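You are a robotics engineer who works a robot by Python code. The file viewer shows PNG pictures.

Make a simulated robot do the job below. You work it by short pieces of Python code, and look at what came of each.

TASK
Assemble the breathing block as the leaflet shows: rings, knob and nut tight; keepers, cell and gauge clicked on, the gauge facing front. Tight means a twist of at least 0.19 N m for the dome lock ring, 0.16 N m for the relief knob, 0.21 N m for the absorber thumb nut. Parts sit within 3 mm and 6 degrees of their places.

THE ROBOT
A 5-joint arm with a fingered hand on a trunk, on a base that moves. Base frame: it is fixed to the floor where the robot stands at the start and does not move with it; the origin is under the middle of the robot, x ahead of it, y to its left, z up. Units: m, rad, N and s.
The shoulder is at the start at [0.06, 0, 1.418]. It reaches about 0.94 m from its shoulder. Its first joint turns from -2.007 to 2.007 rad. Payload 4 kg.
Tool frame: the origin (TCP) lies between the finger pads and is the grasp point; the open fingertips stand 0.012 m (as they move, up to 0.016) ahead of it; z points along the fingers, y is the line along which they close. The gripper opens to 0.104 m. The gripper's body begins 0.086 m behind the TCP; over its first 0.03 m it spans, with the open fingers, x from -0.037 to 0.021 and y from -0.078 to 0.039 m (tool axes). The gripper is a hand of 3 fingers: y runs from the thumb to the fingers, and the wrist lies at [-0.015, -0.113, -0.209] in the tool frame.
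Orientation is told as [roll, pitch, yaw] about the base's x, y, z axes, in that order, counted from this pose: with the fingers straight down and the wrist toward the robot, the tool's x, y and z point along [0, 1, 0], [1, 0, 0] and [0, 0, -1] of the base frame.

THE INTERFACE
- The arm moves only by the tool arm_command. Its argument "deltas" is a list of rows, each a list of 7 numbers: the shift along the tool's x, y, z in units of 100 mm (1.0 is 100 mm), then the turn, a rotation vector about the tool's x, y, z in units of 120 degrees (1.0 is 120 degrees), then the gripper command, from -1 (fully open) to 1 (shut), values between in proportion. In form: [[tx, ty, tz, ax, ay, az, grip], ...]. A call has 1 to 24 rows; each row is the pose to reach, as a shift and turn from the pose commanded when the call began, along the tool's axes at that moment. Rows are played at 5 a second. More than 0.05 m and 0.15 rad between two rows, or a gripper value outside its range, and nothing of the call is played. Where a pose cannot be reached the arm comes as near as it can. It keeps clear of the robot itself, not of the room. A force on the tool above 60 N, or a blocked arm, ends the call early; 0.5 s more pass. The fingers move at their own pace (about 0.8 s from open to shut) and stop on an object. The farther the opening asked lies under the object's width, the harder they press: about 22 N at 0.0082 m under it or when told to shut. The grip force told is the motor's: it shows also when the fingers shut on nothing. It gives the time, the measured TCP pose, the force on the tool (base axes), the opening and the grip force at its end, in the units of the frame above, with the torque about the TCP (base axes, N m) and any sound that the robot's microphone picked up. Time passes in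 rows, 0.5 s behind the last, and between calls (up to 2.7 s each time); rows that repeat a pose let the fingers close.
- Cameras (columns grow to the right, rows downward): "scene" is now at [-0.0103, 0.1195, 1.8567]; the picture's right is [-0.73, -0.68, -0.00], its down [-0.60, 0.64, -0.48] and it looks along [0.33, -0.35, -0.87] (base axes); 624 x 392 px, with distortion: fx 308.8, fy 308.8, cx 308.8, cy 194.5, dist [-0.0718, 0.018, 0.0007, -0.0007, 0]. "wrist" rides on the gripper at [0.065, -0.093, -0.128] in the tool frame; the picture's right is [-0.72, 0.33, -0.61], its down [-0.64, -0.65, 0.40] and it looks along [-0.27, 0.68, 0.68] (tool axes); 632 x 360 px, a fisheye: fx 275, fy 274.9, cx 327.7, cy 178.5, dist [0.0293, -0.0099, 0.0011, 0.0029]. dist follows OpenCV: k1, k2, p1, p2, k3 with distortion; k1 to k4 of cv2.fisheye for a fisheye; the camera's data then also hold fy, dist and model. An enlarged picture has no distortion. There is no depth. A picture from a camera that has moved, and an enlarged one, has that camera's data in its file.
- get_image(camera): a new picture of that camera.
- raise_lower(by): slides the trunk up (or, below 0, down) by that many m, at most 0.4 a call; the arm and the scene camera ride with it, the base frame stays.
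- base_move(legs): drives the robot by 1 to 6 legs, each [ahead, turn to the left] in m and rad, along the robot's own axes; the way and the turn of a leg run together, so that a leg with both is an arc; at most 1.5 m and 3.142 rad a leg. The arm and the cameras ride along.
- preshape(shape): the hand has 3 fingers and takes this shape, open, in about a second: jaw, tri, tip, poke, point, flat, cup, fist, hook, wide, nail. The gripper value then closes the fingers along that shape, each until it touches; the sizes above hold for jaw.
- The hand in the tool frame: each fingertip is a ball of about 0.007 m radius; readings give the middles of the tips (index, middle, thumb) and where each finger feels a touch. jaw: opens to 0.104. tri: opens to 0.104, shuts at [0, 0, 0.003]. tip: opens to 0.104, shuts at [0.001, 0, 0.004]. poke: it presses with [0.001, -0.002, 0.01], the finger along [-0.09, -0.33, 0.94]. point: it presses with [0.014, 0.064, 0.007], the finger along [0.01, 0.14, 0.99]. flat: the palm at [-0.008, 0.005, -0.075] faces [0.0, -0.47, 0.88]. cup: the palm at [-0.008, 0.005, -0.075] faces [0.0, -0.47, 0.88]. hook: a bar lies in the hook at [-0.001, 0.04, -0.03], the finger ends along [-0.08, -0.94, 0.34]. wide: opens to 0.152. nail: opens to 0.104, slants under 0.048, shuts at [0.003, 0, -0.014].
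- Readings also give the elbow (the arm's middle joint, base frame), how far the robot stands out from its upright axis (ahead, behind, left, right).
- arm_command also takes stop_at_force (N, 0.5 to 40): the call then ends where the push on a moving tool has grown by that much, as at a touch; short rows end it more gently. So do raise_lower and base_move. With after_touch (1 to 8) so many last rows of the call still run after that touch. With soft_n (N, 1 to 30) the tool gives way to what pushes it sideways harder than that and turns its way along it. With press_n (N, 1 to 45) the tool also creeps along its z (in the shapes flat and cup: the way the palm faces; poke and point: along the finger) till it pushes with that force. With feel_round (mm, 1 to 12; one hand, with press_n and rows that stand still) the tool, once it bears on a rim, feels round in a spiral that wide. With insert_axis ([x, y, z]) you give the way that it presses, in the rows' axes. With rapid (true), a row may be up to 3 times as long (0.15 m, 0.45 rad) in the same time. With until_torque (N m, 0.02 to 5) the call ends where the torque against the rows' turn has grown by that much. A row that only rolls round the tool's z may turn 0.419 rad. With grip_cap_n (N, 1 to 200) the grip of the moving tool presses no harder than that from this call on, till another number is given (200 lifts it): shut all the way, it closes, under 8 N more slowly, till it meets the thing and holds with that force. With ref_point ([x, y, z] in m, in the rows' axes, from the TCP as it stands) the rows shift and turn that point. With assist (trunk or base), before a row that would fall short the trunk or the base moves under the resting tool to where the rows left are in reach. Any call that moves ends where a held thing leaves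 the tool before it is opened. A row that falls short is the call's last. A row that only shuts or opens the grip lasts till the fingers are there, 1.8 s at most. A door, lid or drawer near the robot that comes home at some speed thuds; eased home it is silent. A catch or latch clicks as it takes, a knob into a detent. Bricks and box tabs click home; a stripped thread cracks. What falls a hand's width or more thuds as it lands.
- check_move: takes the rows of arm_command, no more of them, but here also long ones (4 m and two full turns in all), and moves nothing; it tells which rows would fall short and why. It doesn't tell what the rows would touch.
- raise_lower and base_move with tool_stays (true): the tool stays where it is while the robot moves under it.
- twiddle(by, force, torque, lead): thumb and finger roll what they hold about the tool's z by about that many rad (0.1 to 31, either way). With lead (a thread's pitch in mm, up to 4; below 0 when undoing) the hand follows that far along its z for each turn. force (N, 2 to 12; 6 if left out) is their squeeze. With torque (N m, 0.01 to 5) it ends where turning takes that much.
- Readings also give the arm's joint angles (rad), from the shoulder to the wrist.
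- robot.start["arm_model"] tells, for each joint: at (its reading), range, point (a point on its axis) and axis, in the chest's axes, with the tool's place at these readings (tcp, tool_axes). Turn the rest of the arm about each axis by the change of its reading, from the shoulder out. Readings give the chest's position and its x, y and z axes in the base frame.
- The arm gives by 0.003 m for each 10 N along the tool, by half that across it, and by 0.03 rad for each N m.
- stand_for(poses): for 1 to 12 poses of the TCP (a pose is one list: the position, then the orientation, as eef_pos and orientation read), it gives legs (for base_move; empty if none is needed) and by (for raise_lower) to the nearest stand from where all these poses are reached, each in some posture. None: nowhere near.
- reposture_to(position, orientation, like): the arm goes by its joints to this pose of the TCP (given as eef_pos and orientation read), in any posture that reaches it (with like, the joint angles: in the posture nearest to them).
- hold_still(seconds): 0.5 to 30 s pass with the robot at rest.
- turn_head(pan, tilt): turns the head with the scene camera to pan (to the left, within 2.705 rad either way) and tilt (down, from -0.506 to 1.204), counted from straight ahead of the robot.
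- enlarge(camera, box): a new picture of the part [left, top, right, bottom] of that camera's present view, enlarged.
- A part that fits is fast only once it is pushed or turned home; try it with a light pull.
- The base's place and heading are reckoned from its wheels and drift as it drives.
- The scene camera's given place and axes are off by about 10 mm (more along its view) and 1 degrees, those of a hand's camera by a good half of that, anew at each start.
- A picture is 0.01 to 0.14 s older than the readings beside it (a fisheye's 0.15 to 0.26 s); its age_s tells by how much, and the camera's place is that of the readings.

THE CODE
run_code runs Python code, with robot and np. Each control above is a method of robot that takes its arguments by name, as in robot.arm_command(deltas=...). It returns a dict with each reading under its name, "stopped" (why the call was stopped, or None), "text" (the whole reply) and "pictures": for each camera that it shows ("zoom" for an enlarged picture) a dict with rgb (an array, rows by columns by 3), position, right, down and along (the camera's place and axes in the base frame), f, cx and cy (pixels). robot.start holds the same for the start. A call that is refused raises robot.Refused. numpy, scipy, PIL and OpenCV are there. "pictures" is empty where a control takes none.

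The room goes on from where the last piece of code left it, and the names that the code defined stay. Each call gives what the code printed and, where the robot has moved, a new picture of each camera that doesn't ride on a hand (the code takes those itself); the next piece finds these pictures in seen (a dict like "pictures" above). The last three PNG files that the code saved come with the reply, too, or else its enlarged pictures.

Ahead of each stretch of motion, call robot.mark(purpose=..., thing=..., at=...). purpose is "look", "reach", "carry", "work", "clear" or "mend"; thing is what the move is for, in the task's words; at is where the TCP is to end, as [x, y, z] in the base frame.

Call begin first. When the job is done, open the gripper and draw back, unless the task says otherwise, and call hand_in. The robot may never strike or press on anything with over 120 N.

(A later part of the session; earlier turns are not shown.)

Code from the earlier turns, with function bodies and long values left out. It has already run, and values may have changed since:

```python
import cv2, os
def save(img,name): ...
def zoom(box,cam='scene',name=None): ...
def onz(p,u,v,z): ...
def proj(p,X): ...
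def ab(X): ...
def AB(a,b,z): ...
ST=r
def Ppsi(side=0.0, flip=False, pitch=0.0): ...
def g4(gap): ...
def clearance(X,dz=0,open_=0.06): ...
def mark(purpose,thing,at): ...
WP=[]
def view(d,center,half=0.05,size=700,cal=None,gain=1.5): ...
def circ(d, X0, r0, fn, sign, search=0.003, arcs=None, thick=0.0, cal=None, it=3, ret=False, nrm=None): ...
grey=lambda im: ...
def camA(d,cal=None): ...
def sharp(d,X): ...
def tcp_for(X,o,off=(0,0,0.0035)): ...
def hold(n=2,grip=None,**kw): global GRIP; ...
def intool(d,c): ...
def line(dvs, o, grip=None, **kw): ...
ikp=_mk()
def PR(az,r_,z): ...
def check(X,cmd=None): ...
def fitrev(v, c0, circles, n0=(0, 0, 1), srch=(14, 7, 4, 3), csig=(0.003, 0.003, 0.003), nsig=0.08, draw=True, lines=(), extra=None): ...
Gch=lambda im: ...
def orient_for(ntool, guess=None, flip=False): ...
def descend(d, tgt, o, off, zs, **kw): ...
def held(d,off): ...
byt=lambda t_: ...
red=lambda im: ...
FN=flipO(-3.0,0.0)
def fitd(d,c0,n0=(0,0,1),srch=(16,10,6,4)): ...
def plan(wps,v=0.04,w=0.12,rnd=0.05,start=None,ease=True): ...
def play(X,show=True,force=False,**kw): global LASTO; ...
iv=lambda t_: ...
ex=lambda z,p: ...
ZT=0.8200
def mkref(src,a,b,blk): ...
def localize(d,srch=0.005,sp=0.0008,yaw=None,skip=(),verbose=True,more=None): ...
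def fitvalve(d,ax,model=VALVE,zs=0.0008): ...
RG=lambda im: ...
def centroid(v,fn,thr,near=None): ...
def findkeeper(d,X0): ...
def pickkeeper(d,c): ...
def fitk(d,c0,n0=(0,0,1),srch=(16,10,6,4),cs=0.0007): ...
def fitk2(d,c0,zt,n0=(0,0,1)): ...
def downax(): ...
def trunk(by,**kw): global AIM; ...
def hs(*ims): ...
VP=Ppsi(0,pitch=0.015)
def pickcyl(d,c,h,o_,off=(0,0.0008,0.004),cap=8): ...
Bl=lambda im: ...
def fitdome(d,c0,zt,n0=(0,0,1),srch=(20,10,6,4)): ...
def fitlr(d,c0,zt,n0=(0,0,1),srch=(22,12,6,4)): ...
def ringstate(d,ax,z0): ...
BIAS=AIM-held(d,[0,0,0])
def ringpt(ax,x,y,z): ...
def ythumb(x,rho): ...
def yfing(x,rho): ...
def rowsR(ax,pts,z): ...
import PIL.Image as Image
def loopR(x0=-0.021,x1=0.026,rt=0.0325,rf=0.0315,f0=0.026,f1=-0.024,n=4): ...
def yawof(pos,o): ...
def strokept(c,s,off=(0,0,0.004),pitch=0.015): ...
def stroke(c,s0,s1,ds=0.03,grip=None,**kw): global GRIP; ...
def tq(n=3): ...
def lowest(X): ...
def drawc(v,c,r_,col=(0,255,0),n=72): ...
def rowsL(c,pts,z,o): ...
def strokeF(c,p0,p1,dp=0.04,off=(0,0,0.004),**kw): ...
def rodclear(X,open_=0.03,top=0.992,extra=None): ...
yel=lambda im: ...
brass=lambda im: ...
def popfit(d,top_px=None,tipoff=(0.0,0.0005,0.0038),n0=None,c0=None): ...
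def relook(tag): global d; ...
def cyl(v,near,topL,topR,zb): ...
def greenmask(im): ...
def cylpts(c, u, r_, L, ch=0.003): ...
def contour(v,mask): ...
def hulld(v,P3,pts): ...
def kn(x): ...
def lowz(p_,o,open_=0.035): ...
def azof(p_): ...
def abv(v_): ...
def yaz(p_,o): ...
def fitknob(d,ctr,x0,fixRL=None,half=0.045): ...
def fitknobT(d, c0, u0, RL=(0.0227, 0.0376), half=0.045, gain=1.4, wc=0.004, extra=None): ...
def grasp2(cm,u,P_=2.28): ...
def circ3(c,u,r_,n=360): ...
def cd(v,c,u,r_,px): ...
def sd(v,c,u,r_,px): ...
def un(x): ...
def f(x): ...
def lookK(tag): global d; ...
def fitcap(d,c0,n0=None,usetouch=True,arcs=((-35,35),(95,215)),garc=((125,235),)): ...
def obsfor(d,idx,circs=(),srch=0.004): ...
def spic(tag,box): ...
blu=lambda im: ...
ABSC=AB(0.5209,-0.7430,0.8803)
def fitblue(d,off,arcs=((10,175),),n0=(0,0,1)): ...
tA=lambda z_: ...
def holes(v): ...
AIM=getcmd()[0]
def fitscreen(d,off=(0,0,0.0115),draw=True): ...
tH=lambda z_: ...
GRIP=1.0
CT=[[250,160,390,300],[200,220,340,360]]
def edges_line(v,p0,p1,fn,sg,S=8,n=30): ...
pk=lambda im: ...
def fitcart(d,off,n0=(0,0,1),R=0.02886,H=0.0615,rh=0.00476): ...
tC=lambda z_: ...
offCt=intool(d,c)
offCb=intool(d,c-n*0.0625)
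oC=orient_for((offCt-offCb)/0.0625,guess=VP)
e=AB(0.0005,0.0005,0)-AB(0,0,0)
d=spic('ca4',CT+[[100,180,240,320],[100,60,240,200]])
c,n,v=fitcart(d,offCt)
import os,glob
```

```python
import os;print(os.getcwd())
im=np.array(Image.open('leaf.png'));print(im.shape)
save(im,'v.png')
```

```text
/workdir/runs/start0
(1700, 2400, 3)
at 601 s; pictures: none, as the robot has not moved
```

View /workdir/runs/start0/leaf.png

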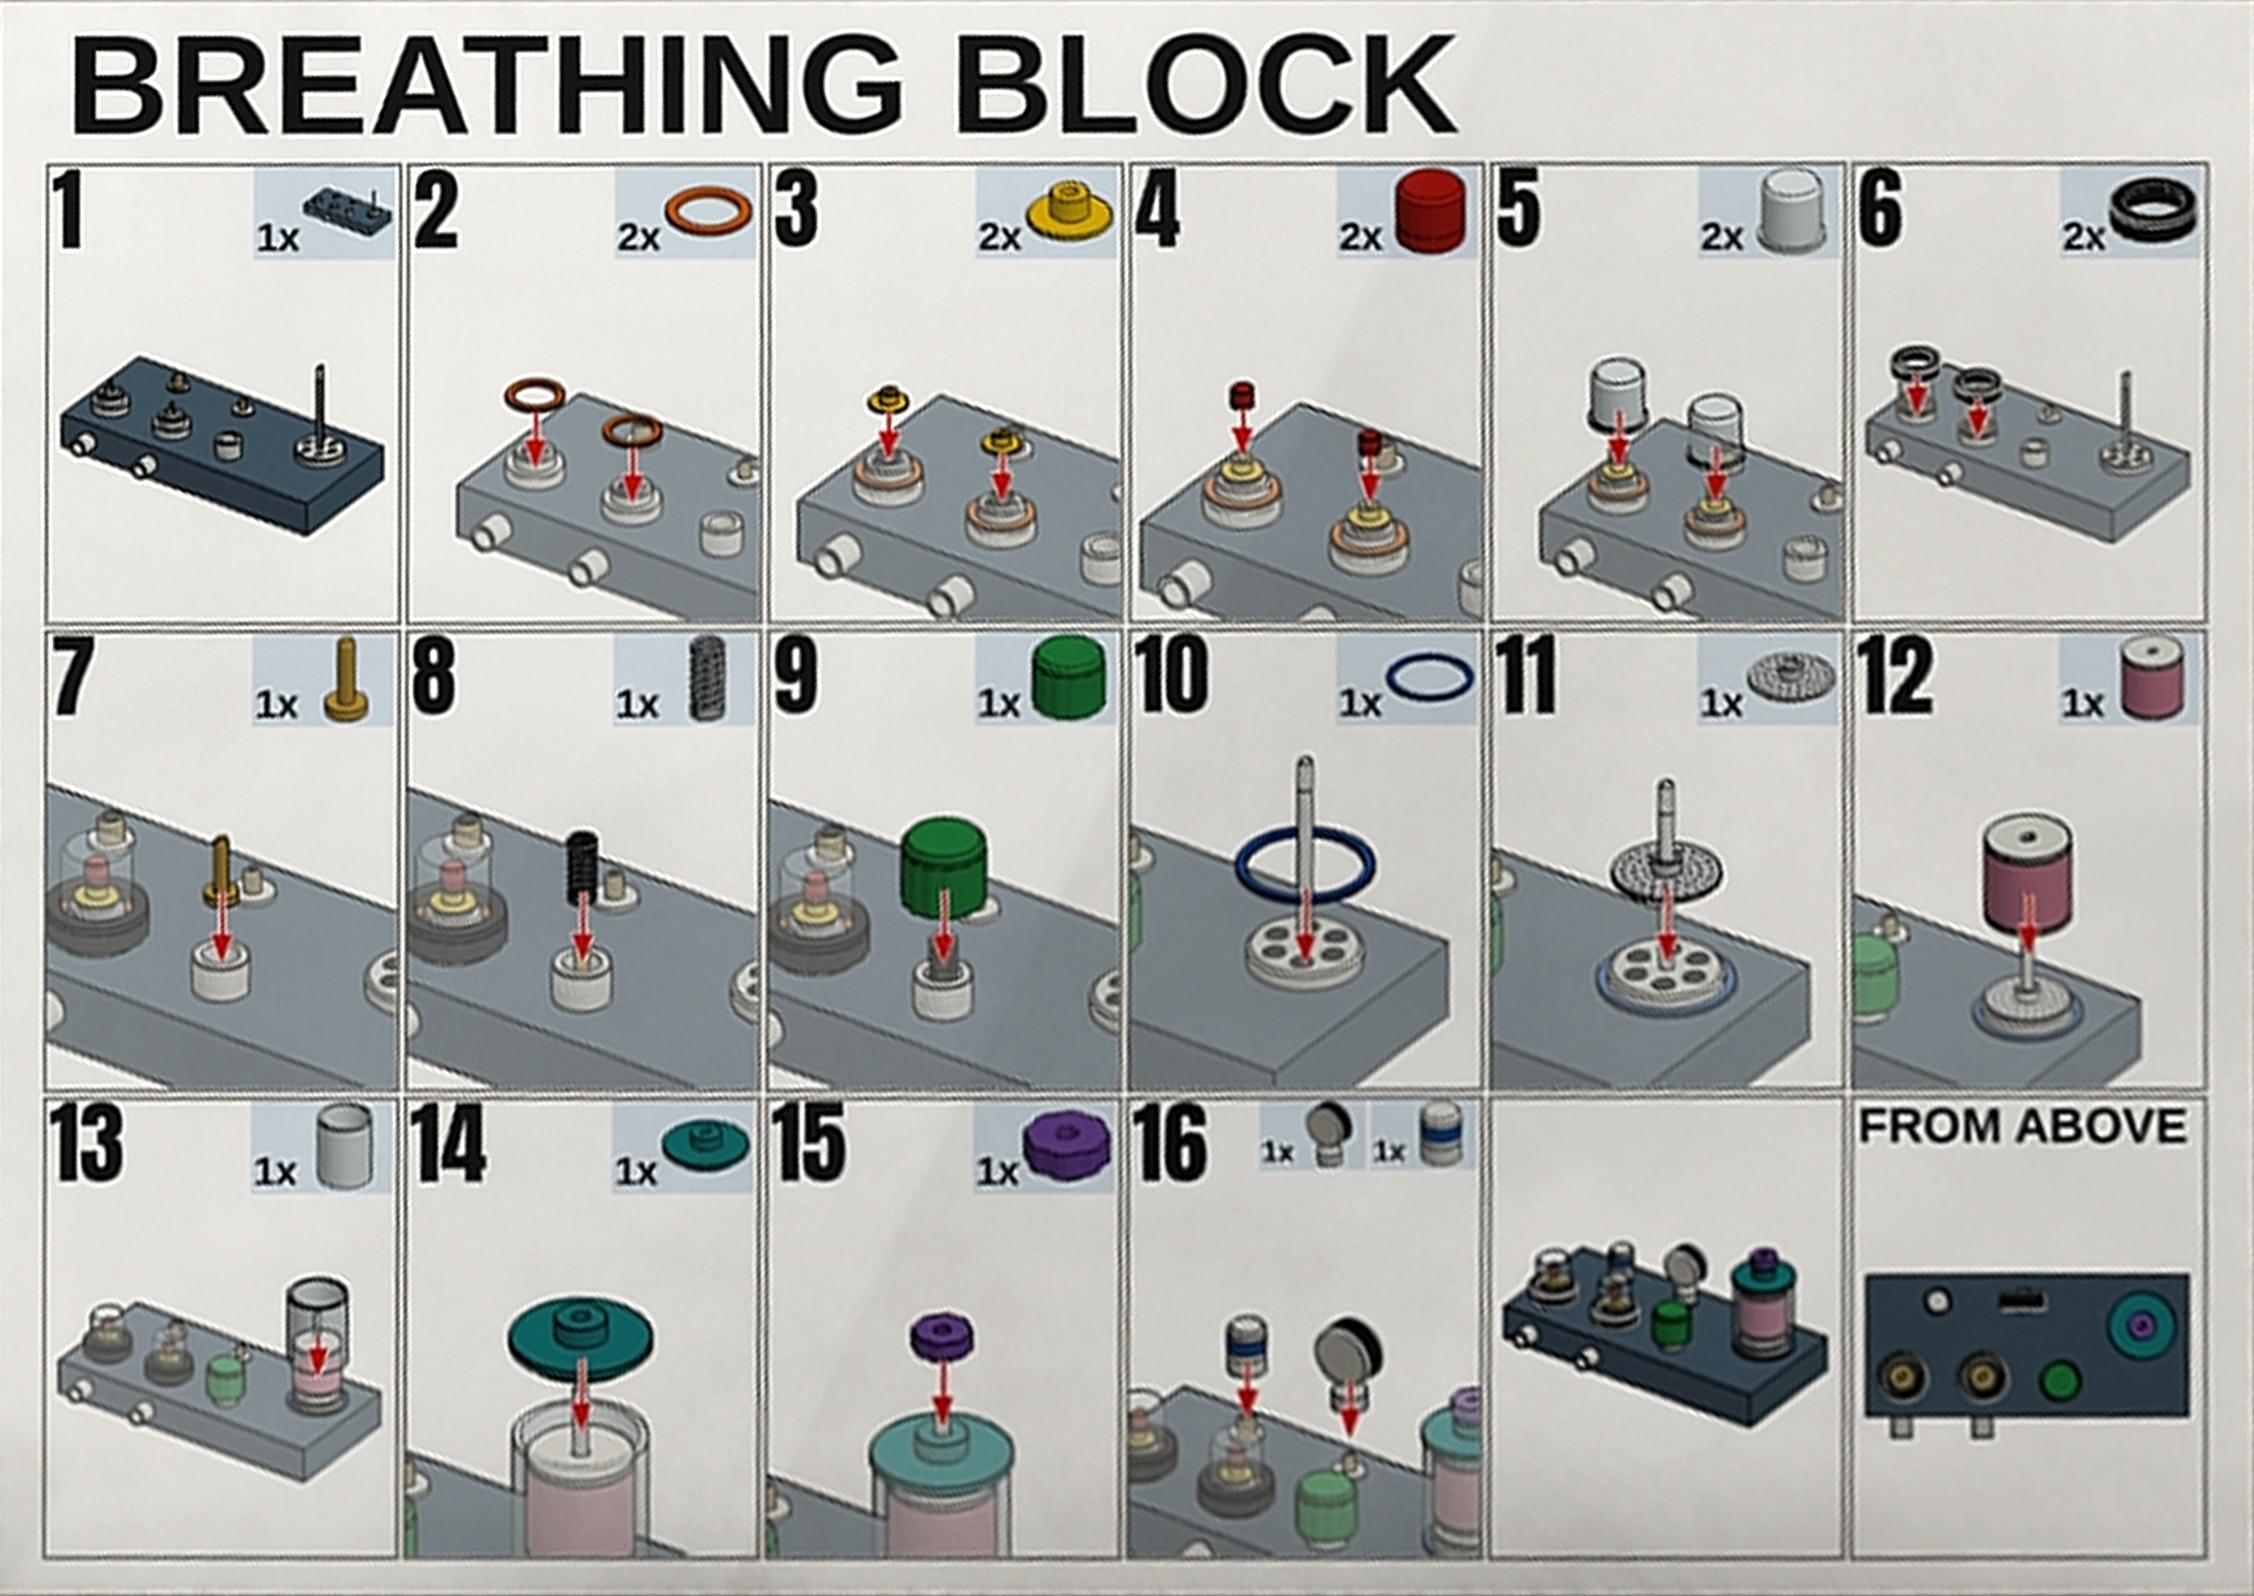

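```python
pA=AIM.copy();mark('clear','pink cartridge',np.r_[pA[:2],1.02])
hold(1,grip=g4(0.08),grip_cap_n=200)
CN=AB(0.737,-0.457,0.912)
wps=[(np.r_[pA[:2],1.025],VP,GRIP),((pA+CN)/2*[1,1,0]+[0,0,1.02],VP,g4(0.096)),(np.r_[CN[:2],0.985],VP,g4(0.096)),(np.r_[CN[:2],0.945],VP,g4(0.096))]
X=plan(wps,v=0.042,rnd=0.02);print(len(X),clearance(X,open_=0.055),check(X))
r=play(X[:3],show=False);mark('reach','clear canister',np.r_[CN[:2],0.902]);r=play(X[3:])
CT=[[230,160,370,300],[190,210,330,350]]
d=spic('cn0',CT);save(d['raw']['rgb'],'w.png')
v=view(d,CN-[0,0,0.035],0.075,gain=1.3);save(v['rgb'],'v.png');print(ab(d['p']-AIM)*1000)
```

```text
t 602.3 ab [ 0.5235 -0.7448  0.9467] o [-0.028, -0.019, -1.399] F [-0.2, -0.4, -0.1] T [-0.01, 0.0, 0.01] gap 0.0812 gf 0.0 stop None {'mean force': [-0.6, -0.96, 0.03], "joints allow a turn about the tool's z of": [0.0, 0.0]}
13 {'upper': 0.336, 'fore': 0.114, 'hand': 0.119, 'cam': 0.103, 'fing': 0.25, 'thumb': 0.202} every row is in reach
t 605.8 ab [ 0.7368 -0.4591  0.9448] o [-0.002, -0.012, -0.837] F [0.4, -0.2, 0.5] T [-0.01, 0.0, -0.02] gap 0.0947 gf 0.1 stop None {"joints allow a turn about the tool's z of": [0.0, 0.0]}
   meas-aim mm [-0.2 -2.1 -0.2]
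[ 0.4683 -2.029  -0.5142]
at 606 s; pictures: scene, w.png, v.png
```

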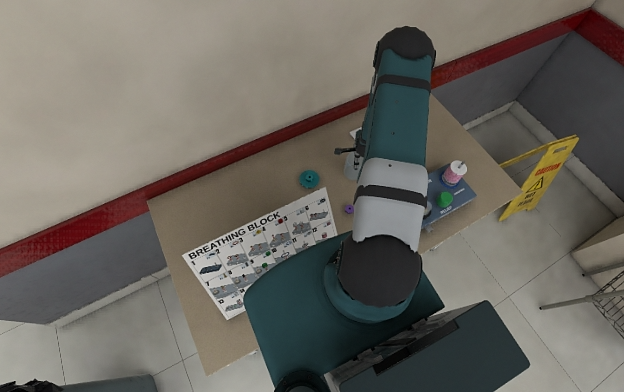

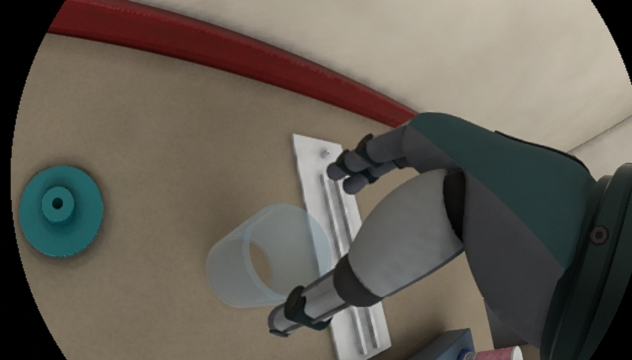

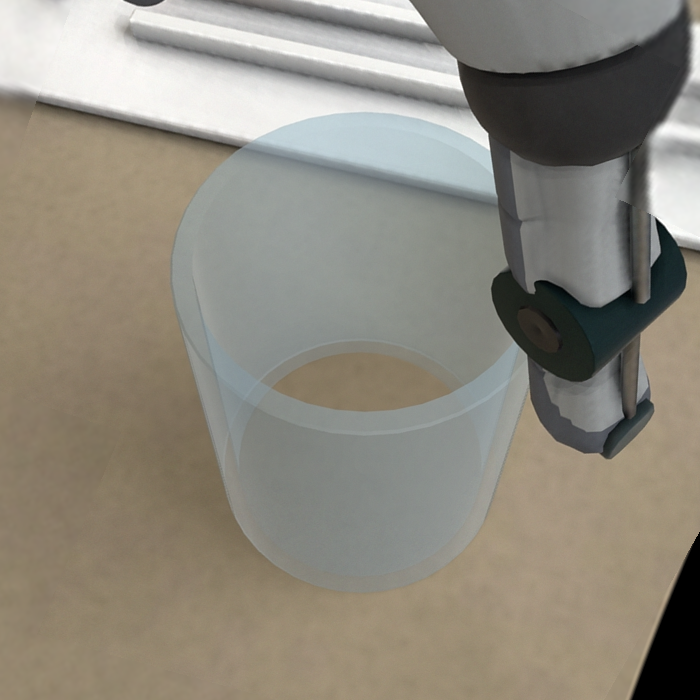

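```python
BR_=lambda im:(im[...,2].astype(np.float32)-im[...,0])
c0=onz(v,363,268,0.912)
b0=onz(v,363,470,ZT)
bo=circ(d,b0,0.036,BR_,-1,0.005,arcs=[(115,245)]);print('bottom outer',ab(bo['X']),bo['r'],bo['inl'])
bi=circ(d,bo['X'],0.0315,BR_,1,0.003,arcs=[(-42,42)]);print('bottom inner far',ab(bi['X']),bi['r'],bi['inl'])
for z_ in (0.905,0.908,0.911,0.914):
    c0=onz(v,363,262,z_);a=circ(d,c0,0.036,BR_,-1,0.005,arcs=[(-35,95)]);print(z_,ab(a['X']),round(a['r'],5),a['inl'])
save(v['rgb'][:8,:8],'v.png')
```

```text
bottom outer [ 0.7345 -0.4579  0.82  ] 0.03606068179675678 1.0
bottom inner far [ 0.7344 -0.4576  0.82  ] 0.031758509789137815 1.0
0.905 [ 0.7356 -0.4619  0.905 ] 0.03737 1.0
0.908 [ 0.735  -0.4599  0.908 ] 0.03669 1.0
0.911 [ 0.7344 -0.4579  0.911 ] 0.03604 1.0
0.914 [ 0.7339 -0.456   0.914 ] 0.03531 1.0
at 606 s; pictures: v.png
```

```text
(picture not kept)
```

```python
cN=AB(0.7344,-0.4579,0.911)
r=pickcyl(d,cN,0.077,VP,off=(0,-0.0003,0.004),cap=12)
offNt=np.array([0,-0.0012,-0.010]);offNb=offNt+[0,0.091*0.015,0.091]
mark('carry','clear canister',np.r_[ABSC[:2],0.954])
tN=lambda z_:tcp_for(np.r_[ABSC[:2],z_],VP,offNb)+BIAS*0.5
wps=[(AIM+[0,0,0.10],VP,GRIP),((AIM+tN(1))/2*[1,1,0]+[0,0,1.085],VP,GRIP),(tN(1.015),VP,GRIP),(tN(0.968),VP,GRIP)]
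X=plan(wps,v=0.038,rnd=0.015);print(len(X),clearance(X,open_=0.045),check(X));print(np.round([np.r_[ab(x[:3]-tN(0))[:2],x[2]-0.081] for x in X[-8:]],3))
```

```text
t 609.0 ab [ 0.734  -0.4572  0.9026] o [0.0, -0.014, -0.837] F [-0.4, 0.2, -0.9] T [-0.01, -0.01, -0.01] gap 0.0651 gf 12.4 stop None {'mean force': [-0.08, -0.01, 0.06], 'touch': [[0.0074, 0.0341, 0.0037], [-0.0076, 0.0324, 0.0037], [-0.0002, -0.0362, 0.0034]], "joints allow a turn about the tool's z of": [0.0, 0.0]}
[[0.0092, 0.039, 0.0033], [-0.0076, 0.0395, 0.0046], [0.0002, -0.0425, 0.0028]]
15 {'upper': 0.322, 'fore': 0.105, 'hand': 0.11, 'cam': 0.1, 'fing': 0.245, 'thumb': 0.196} every row is in reach
[[0.116 0.156 0.997]
 [0.095 0.127 1.005]
 [0.073 0.098 1.007]
 [0.051 0.069 1.01 ]
 [0.029 0.039 1.012]
 [0.007 0.01  1.014]
 [0.    0.    0.985]
 [0.    0.    0.968]]
at 609 s; pictures: scene
```

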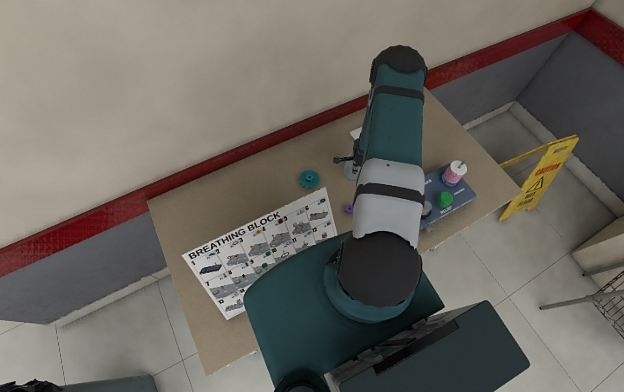

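```python
r=play(X)
NT=[[250,150,390,290],[190,210,330,350],[100,180,240,320],[100,60,240,200]]
d=spic('cn1',NT);save(d['raw']['rgb'],'w.png');x=localize(d,skip=('in','out','ah0','ah1','ah2','ah3','ah4'));print(ST['mean force'])
Xc=held(d,offNt);v=view(d,Xc-[0,0,0.045],0.075,gain=1.4)
for p_ in proj(v,np.vstack([circ3(Xc,np.array([0,0,1.]),0.036,72),circ3(held(d,offNb),np.array([0,0,1.]),0.036,72)])): cv2.circle(v['rgb'],(int(p_[0]),int(p_[1])),1,(255,0,0),-1)
save(v['rgb'],'v.png');print(ab(held(d,offNb)-ABSC)*1000)
```

```text
t 612.5 ab [ 0.5201 -0.7441  1.0493] o [-0.001, -0.013, -1.438] F [-0.6, 0.1, -2.1] T [-0.02, 0.01, 0.02] gap 0.0637 gf 12.2 stop None {'touch': [[0.0069, 0.0345, 0.0045], [-0.0084, 0.0334, 0.0038], [-0.0016, -0.0351, 0.0036]], "joints allow a turn about the tool's z of": [0.0, 0.0]}
   meas-aim mm [-0.5 -1.5  0.3]
pnp cn1 n 12 rot [-0.2  0.5  0.1] shift ab [-1.95 -0.53 -0.23] res med/max 0.1 0.39
  used [4, 5, 6, 7, 8, 12, 13, 14, 15, 16, 17, 18]
[-0.02, -0.02, -0.82]
[-1.9055 -1.659  87.4975]
at 613 s; pictures: scene, w.png, v.png
```

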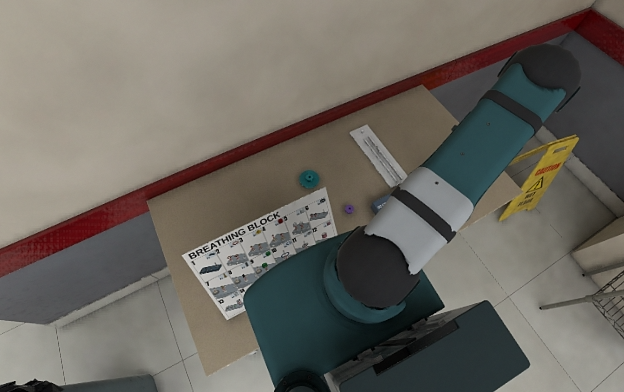

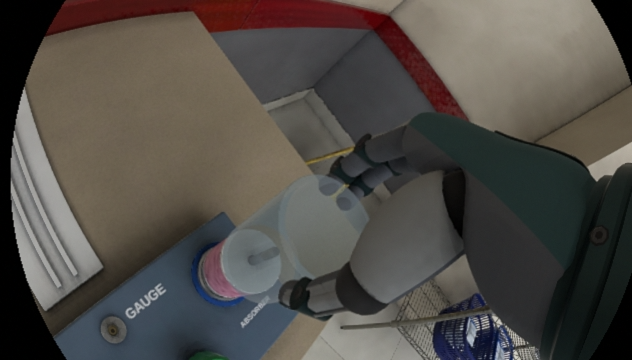

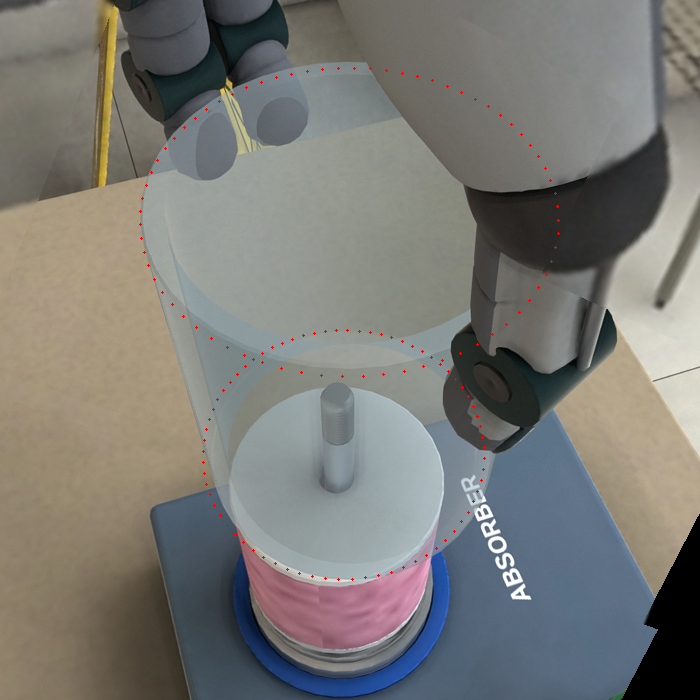

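```python
def fitcan(d,off,n0=(0,0,1),low=True):
    Xc=held(d,off);v=view(d,Xc-[0,0,0.04],0.072,size=900,gain=1.4)
    TP=[held(d,t) for t in (d['touch'] or []) if t is not None]
    ex=lambda c,n:[(np.linalg.norm(np.cross(p_-c,n))-0.0353)/0.0005 for p_ in TP]
    cs=[(0.03605,0,[(-10,20),(55,90)],BR_,0),(0.0317,0,[(110,200)],BR_,0)]
    if low: cs+=[(0.03605,-0.091,[(115,150),(200,235)],grey,0),(0.0317,-0.091,[(-40,40)],BR_,0)]
    c,n,info=fitrev(v,Xc,cs,n0=n0,srch=(14,8,5,3),csig=(0.003,0.003,0.004),nsig=0.05,extra=ex,lines=[(0.03605,-0.06,-0.008,1,BR_,-1)])
    print('can',ab(c-ABSC)*1000,abv(n).round(3),info,intool(d,c),'bottom',ab(c-n*0.091-ABSC)*1000);return c,n,v
c,n,v=fitcan(d,offNt-[0,0,0.001]);save(v['rgb'],'v.png')
```

```text
can [ -2.8353  -1.367  178.109 ] [ 0.01  -0.001  1.   ] {'inl': 0.95, 'sd': array([0.02, 0.08, 0.09]), 'nsd': array([0.001, 0.001])} [-0.0008  0.0008 -0.0096] bottom [-3.7043 -1.274  87.1132]
at 613 s; pictures: v.png
```

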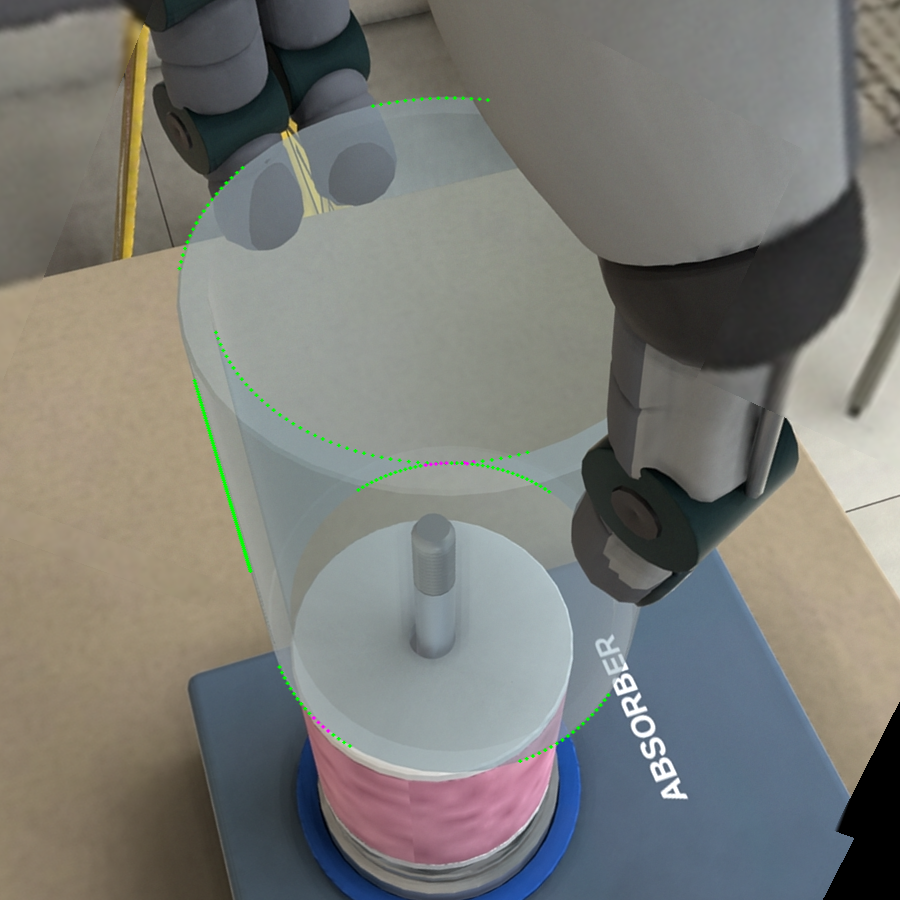

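```python
offNt=intool(d,c);offNb=intool(d,c-n*0.091);oN=orient_for((offNt-offNb)/0.091,guess=VP);print(oN)
r=descend(d,ABSC,oN,offNb,[0.963,0.957,0.951,0.94,0.925,0.91,0.897,0.887],stop_at_force=3)
d=spic('cn2',NT);x=localize(d,skip=('in','out','ah0','ah1','ah2','ah3','ah4'));print(ST['mean force'])
c,n,v=fitcan(d,offNt,low=False);drawc(v,ABSC-[0,0,0.002],0.0308,(255,255,0));drawc(v,held(d,offNb),0.036,(255,0,0));save(v['rgb'],'v.png');print(ab(held(d,offNb)-ABSC)*1000)
```

```text
(np.float64(2.4785791291446198), np.float64(0.013721962530706898))
t 616.6 ab [ 0.5233 -0.7406  0.9699] o [0.009, -0.019, -1.446] F [0.3, -0.6, -1.3] T [0.02, -0.01, -0.03] gap 0.0637 gf 11.9 stop None {'touch': [[0.0065, 0.0351, 0.0045], [-0.0079, 0.0339, 0.0046], [-0.0016, -0.0349, 0.0026]], "joints allow a turn about the tool's z of": [0.0, 0.0]}
   meas-aim mm [-0.2  0.7  1.3]
pnp cn2 n 10 rot [ 0.7 -0.7  0.6] shift ab [-1.33  0.88  0.68] res med/max 0.12 0.37
  used [4, 5, 6, 7, 12, 13, 14, 15, 17, 18]
[0.03, 0.29, -1.13]
can [ 0.8483  1.566  98.7508] [ 0.002 -0.001  1.   ] {'inl': 0.72, 'sd': array([0.06, 0.24, 0.28]), 'nsd': array([0.001, 0.003])} [-0.0007  0.0004 -0.0101] bottom [0.6958 1.6901 7.751 ]
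[0.8587 1.0509 7.3137]
at 617 s; pictures: scene, v.png
```

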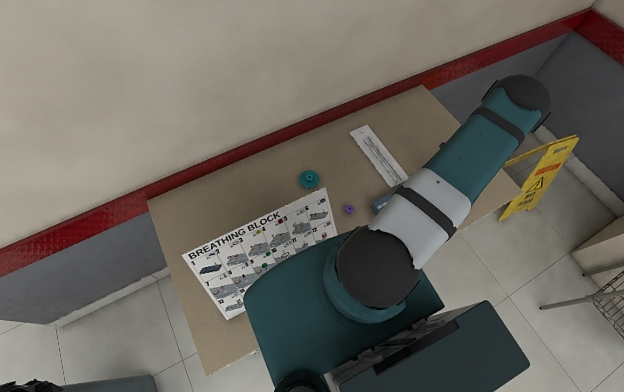

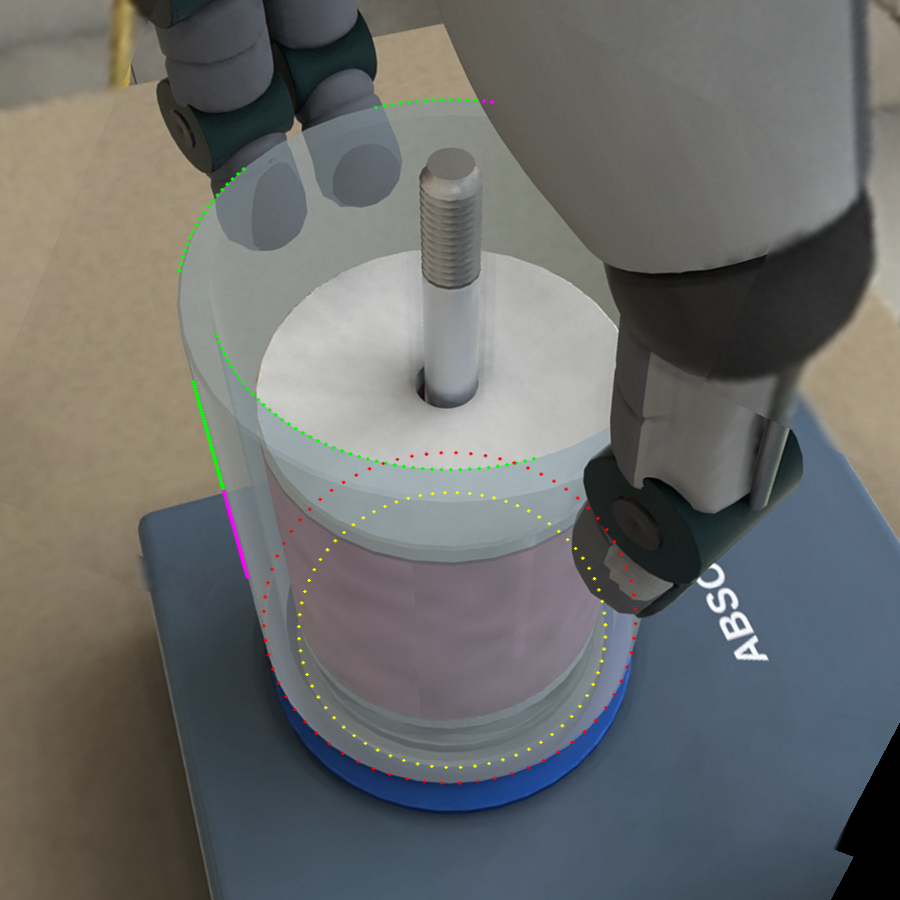

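```python
e=AB(-0.0008,-0.0011,0)-AB(0,0,0)
r=line([e+[0,0,-z_] for z_ in (0.003,0.007,0.010,0.013,0.015,0.0175)],oN,stop_at_force=4.5)
d=spic('cn3',NT);x=localize(d,skip=('in','out','ah0','ah1','ah2','ah3','ah4'));print(ST['mean force'])
c,n,v=fitcan(d,offNt,low=False);drawc(v,np.r_[ABSC[:2],0.873],0.036,(255,0,0));save(v['rgb'],'v.png');print(ab(held(d,offNb)))
```

```text
t 619.1 ab [ 0.5234 -0.7434  0.9552] o [0.007, -0.019, -1.446] F [0.0, -1.1, 0.4] T [-0.02, 0.04, 0.0] gap 0.0635 gf 11.7 stop stopped in row 6: the force on the tool changed by as much as was asked; the commanded pose now lies on the row's line, as far along as the tool got {'touch': [[0.0065, 0.0342, 0.0034], [-0.0077, 0.0338, 0.0034], [-0.0012, -0.0352, 0.0031]], "joints allow a turn about the tool's z of": [0.0, 0.0], 'stopped in row 6': "the force on the tool changed by as much as was asked; the commanded pose now lies on the row's line, as far along as the tool got"}
   meas-aim mm [ 0.7 -1.   4.1]
pnp cn3 n 10 rot [ 0.4 -0.3 -0. ] shift ab [-1.1  -0.32 -0.4 ] res med/max 0.13 0.45
  used [4, 5, 6, 7, 12, 13, 14, 15, 17, 18]
[0.28, -0.5, 0.16]
can [-0.1437 -0.2695 85.1755] [0.028 0.01  1.   ] {'inl': 0.54, 'sd': array([0.07, 0.25, 0.29]), 'nsd': array([0.001, 0.003])} [-0.0009  0.0002 -0.011 ] bottom [-2.6749 -1.1794 -5.7847]
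[ 0.521  -0.7441  0.8731]
at 620 s; pictures: scene, v.png
```

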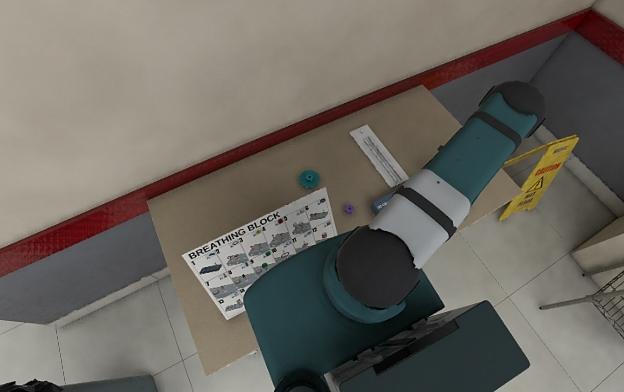

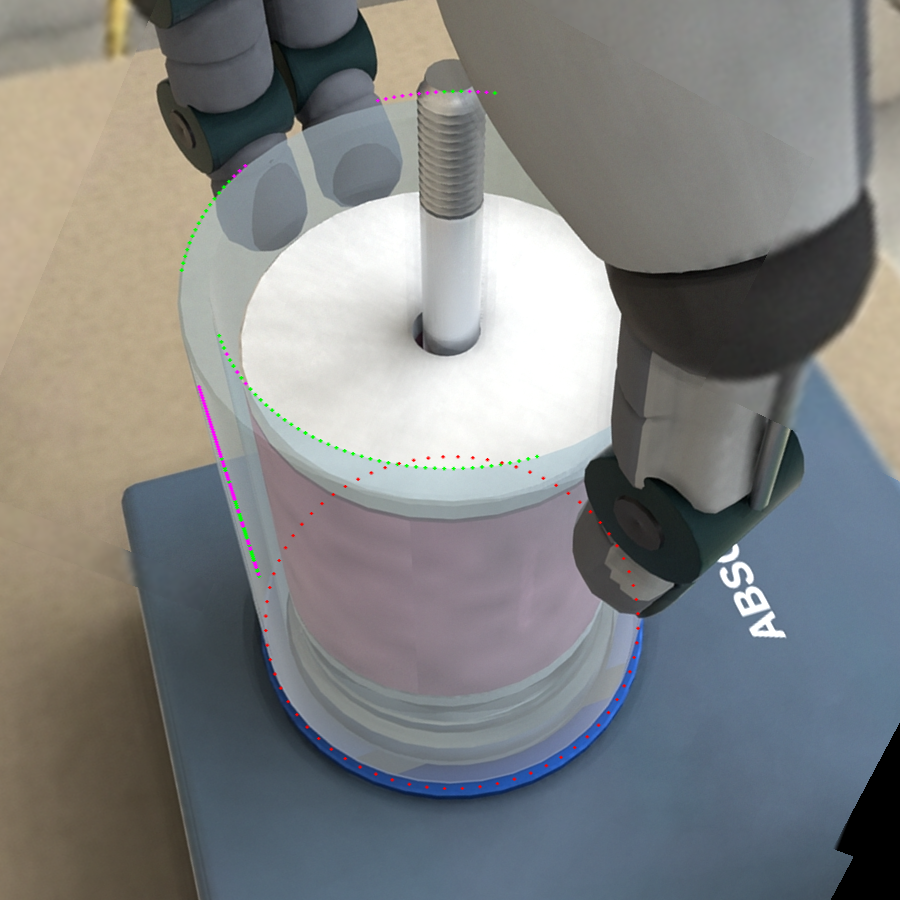

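```python
LD=AB(0.779,-0.289,0.83);NU=AB(0.603,-0.362,0.83)
for nm,p_ in (('lid',LD),('nut',NU)):
    for o,on in ((VP,'VP'),(Ppsi(0,pitch=-0.05),'pitch-.05'),(Ppsi(0.08,pitch=-0.03),'s.08'),(Ppsi(0.3),'s.3'),(FN,'FN')):
        for dz in (0,0.05):
            print(nm,on,dz,ikp(np.r_[p_[:2],0.838],*o,dz=dz)[1],clearance([np.r_[p_[:2],z_,o,0] for z_ in (0.838,0.86,0.9,0.95,1.0)],dz=dz,open_=0.03))
L=[dd['tag'] for dd in WP if sharp(dd,LD)];print(L);print([dd['tag'] for dd in WP if sharp(dd,NU)])
print(ikp(np.r_[ABSC[:2],0.985],*FN),ikp(np.r_[ABSC[:2],0.985],*FN,dz=-0.2))
```

```text
lid VP 0 True {'upper': 0.244, 'fore': 0.0, 'hand': 0.012, 'cam': 0.05, 'fing': 0.174, 'thumb': 0.12}
lid VP 0.05 True {'upper': 0.244, 'fore': -0.001, 'hand': 0.012, 'cam': 0.05, 'fing': 0.174, 'thumb': 0.12}
lid pitch-.05 0 True {'upper': 0.25, 'fore': 0.013, 'hand': 0.023, 'cam': 0.06, 'fing': 0.179, 'thumb': 0.125}
lid pitch-.05 0.05 True {'upper': 0.249, 'fore': 0.012, 'hand': 0.023, 'cam': 0.06, 'fing': 0.179, 'thumb': 0.125}
lid s.08 0 True {'upper': 0.247, 'fore': 0.006, 'hand': 0.018, 'cam': 0.06, 'fing': 0.177, 'thumb': 0.123}
lid s.08 0.05 True {'upper': 0.246, 'fore': 0.006, 'hand': 0.018, 'cam': 0.06, 'fing': 0.177, 'thumb': 0.123}
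lid s.3 0 True {'upper': 0.234, 'fore': -0.013, 'hand': -0.006, 'cam': 0.056, 'fing': 0.165, 'thumb': 0.115}
lid s.3 0.05 True {'upper': 0.233, 'fore': -0.014, 'hand': -0.006, 'cam': 0.056, 'fing': 0.165, 'thumb': 0.115}
lid FN 0 False {'UNREACH': [0.779, -0.289, 0.838], 'upper': 0.082, 'fore': 0.064, 'hand': 0.147, 'cam': 0.242, 'fing': 0.136, 'thumb': 0.201}
lid FN 0.05 False {'UNREACH': [0.779, -0.289, 0.9], 'upper': 0.117, 'fore': 0.08, 'hand': 0.147, 'cam': 0.23, 'fing': 0.136, 'thumb': 0.201}
nut VP 0 True {'upper': 0.254, 'fore': 0.038, 'hand': 0.032, 'cam': -0.017, 'fing': 0.111, 'thumb': 0.079}
nut VP 0.05 True {'upper': 0.255, 'fore': 0.038, 'hand': 0.032, 'cam': -0.017, 'fing': 0.111, 'thumb': 0.079}
nut pitch-.05 0 True {'upper': 0.263, 'fore': 0.04, 'hand': 0.037, 'cam': -0.013, 'fing': 0.115, 'thumb': 0.083}
nut pitch-.05 0.05 True {'upper': 0.265, 'fore': 0.04, 'hand': 0.037, 'cam': -0.013, 'fing': 0.115, 'thumb': 0.083}
nut s.08 0 True {'upper': 0.259, 'fore': 0.042, 'hand': 0.038, 'cam': -0.011, 'fing': 0.12, 'thumb': 0.083}
nut s.08 0.05 True {'upper': 0.261, 'fore': 0.042, 'hand': 0.038, 'cam': -0.011, 'fing': 0.12, 'thumb': 0.083}
nut s.3 0 True {'upper': 0.243, 'fore': 0.045, 'hand': 0.037, 'cam': -0.003, 'fing': 0.127, 'thumb': 0.079}
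nut s.3 0.05 True {'upper': 0.245, 'fore': 0.045, 'hand': 0.037, 'cam': -0.003, 'fing': 0.127, 'thumb': 0.079}
nut FN 0 True {'upper': 0.232, 'fore': 0.114, 'hand': 0.071, 'cam': 0.191, 'fing': 0.08, 'thumb': 0.128}
nut FN 0.05 True {'upper': 0.225, 'fore': 0.11, 'hand': 0.071, 'cam': 0.191, 'fing': 0.08, 'thumb': 0.128}
['over', 'd2h', 'k1h']
['blk1', 'over', 'd2h', 'd2hov', 'k2hov', 'k1h', 'k1hov', 'k1p', 'k1done', 'rB3', 'rB4', 'rB5', 'rB6', 'rB7', 'rB8', 'rB9', 'rB10', 'rB11']
(array([ 1.1695,  1.7585,  0.    ,  0.2148,  0.    ,  1.8191, -3.    ]), np.False_) (array([ 1.1694,  1.4988,  0.    ,  0.2148,  0.    ,  2.0787, -3.    ]), np.False_)
at 620 s; pictures: none, as the robot has not moved
```

```python
ims=[]
for tg,p_,hf in (('k1h',LD,0.05),('d2h',LD,0.05),('d2h',NU,0.03),('k1h',NU,0.03),('k1done',NU,0.03),('blk1',NU,0.03)):
    dd=byt(tg);vv=view(dd,p_,hf,size=450,gain=1.6);ims.append(vv['rgb']);o_=camA(dd)[0]-p_;print(tg,np.degrees(np.arctan2(o_[2],np.hypot(*o_[:2]))).round(1))
save(np.vstack([hs(*ims[:3]),hs(*ims[3:])]),'v.png')
for s in (-0.6,-0.4,0.4,0.5,0.6,0.7): print(s,clearance([np.r_[NU[:2],z_,Ppsi(s),0] for z_ in (0.832,0.86,0.9,0.95,1.0)],open_=0.03))
```

```text
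k1h 22.5
d2h 70.2
d2h 33.9
k1h 17.6
k1done 43.2
blk1 65.2
-0.6 {'upper': 0.204, 'fore': 0.022, 'hand': -0.004, 'cam': -0.024, 'fing': 0.056, 'thumb': 0.063}
-0.4 {'upper': 0.229, 'fore': 0.023, 'hand': 0.009, 'cam': -0.026, 'fing': 0.074, 'thumb': 0.069}
0.4 {'upper': 0.229, 'fore': 0.044, 'hand': 0.034, 'cam': -0.001, 'fing': 0.128, 'thumb': 0.078}
0.5 {'upper': 0.217, 'fore': 0.044, 'hand': 0.031, 'cam': -0.001, 'fing': 0.128, 'thumb': 0.076}
0.6 {'upper': 0.203, 'fore': 0.043, 'hand': 0.028, 'cam': -0.001, 'fing': 0.127, 'thumb': 0.075}
0.7 {'upper': 0.188, 'fore': 0.043, 'hand': 0.024, 'cam': -0.001, 'fing': 0.126, 'thumb': 0.072}
at 620 s; pictures: v.png
```

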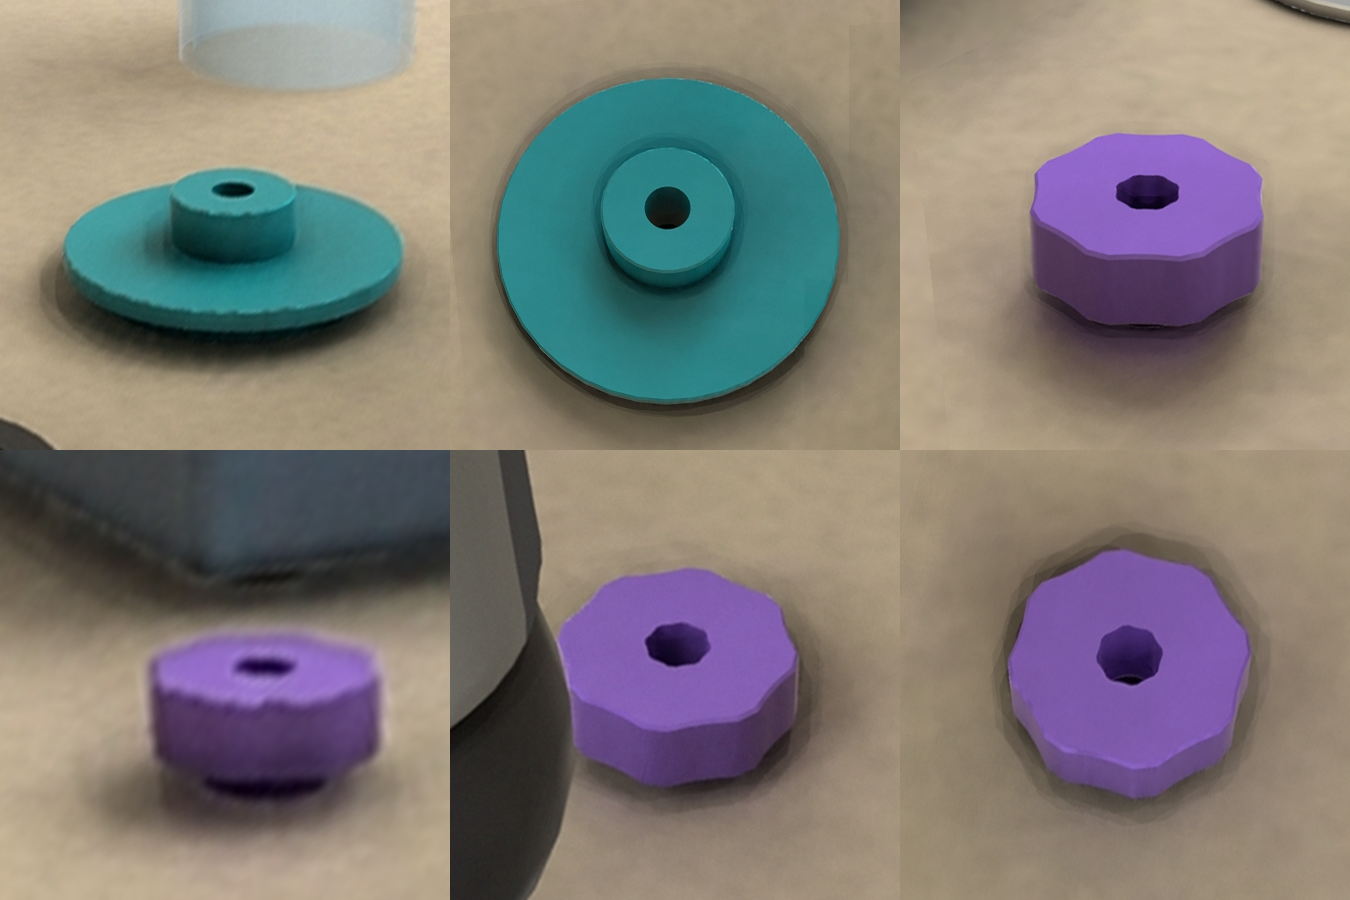

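```python
oL=Ppsi(0.03,pitch=-0.05)
pA=AIM.copy();mark('clear','clear canister',np.r_[pA[:2],1.02])
hold(1,grip=g4(0.09),grip_cap_n=200)
wps=[(np.r_[pA[:2],1.025],VP,GRIP),(PR(-45,0.56,1.02),VP,g4(0.06)),(np.r_[LD[:2],0.95]+(AB(0.01,-0.02,0)-AB(0,0,0)),oL,g4(0.044)),(np.r_[LD[:2],0.875],oL,g4(0.044))]
X=plan(wps,v=0.044,rnd=0.03);print(len(X),clearance(X,open_=0.04),check(X))
r=play(X[:3],show=False);mark('reach','teal lid',np.r_[LD[:2],0.841]);r=play(X[3:])
LT=[[235,180,375,320]]
d=spic('ld0',LT);save(d['raw']['rgb'],'w.png')
v=view(d,LD,0.05,gain=1.6);z=zoom([280,140,380,220],'scene');save(hs(v['rgb'],z['rgb']),'v.png');print(ab(d['p']-AIM)*1000)
```

```text
t 620.8 ab [ 0.5238 -0.7417  0.9553] o [0.007, -0.019, -1.446] F [0.3, 0.6, -0.5] T [0.02, 0.0, 0.01] gap 0.0904 gf 0.0 stop None {'mean force': [-0.13, -0.51, 0.52], "joints allow a turn about the tool's z of": [0.0, 0.0]}
17 {'upper': 0.283, 'fore': 0.016, 'hand': 0.021, 'cam': 0.066, 'fing': 0.203, 'thumb': 0.151} every row is in reach
t 625.3 ab [ 0.7792 -0.2876  0.8758] o [0.026, 0.052, -0.543] F [-0.1, 0.9, 0.7] T [-0.01, 0.01, 0.01] gap 0.0441 gf 0.1 stop None {"joints allow a turn about the tool's z of": [0.0, 0.0]}
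   meas-aim mm [0.2 1.4 0.8]
[0.6521 2.5491 1.0413]
at 626 s; pictures: scene, w.png, v.png
```

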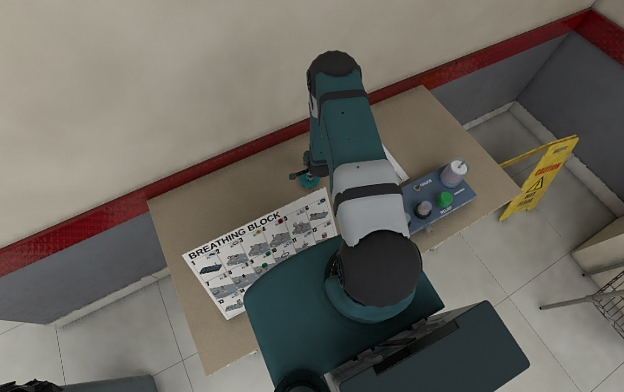

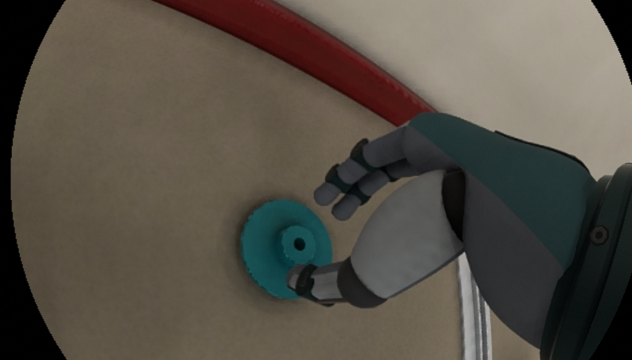

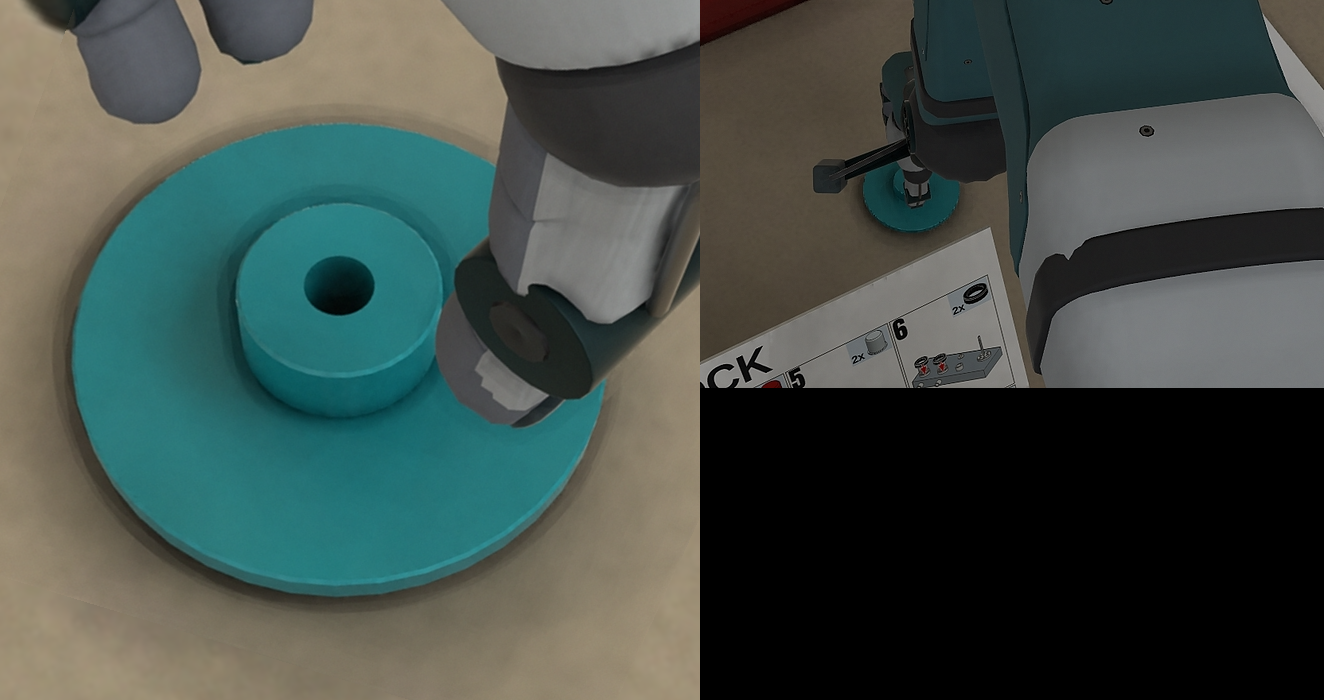

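```python
teal=lambda im:(im[...,1].astype(np.float32)-im[...,0])
for z_ in (0.827,0.829,0.831):
    a=circ(d,onz(v,340,345,z_),0.038,teal,-1,0.004,arcs=[(-30,90)]);print(z_,ab(a['X']),round(a['r'],5),a['inl'])
for z_ in (0.839,0.841,0.843):
    a=circ(d,onz(v,339,285,z_),0.0047,Gch,1,0.002);print(z_,ab(a['X']),round(a['r'],5),a['inl'])
dd=byt('d2h')
for z_ in (0.827,0.829,0.831):
    a=circ(dd,np.r_[LD[:2],z_],0.038,teal,-1,0.005,arcs=[(-80,80)]);print('d2h',z_,ab(a['X']),round(a['r'],5),a['inl'])
save(v['rgb'][:8,:8],'v.png')
```

```text
0.827 [ 0.7826 -0.2922  0.827 ] 0.03893 1.0
0.829 [ 0.782  -0.2912  0.829 ] 0.03851 1.0
0.831 [ 0.7814 -0.2902  0.831 ] 0.03807 1.0
0.839 [ 0.783  -0.2926  0.839 ] 0.00491 1.0
0.841 [ 0.7823 -0.2915  0.841 ] 0.00485 1.0
0.843 [ 0.7816 -0.2904  0.843 ] 0.0048 1.0
d2h 0.827 [ 0.7796 -0.2904  0.827 ] 0.03858 1.0
d2h 0.829 [ 0.7802 -0.29    0.829 ] 0.03813 1.0
d2h 0.831 [ 0.7808 -0.2897  0.831 ] 0.03767 1.0
at 626 s; pictures: v.png
```

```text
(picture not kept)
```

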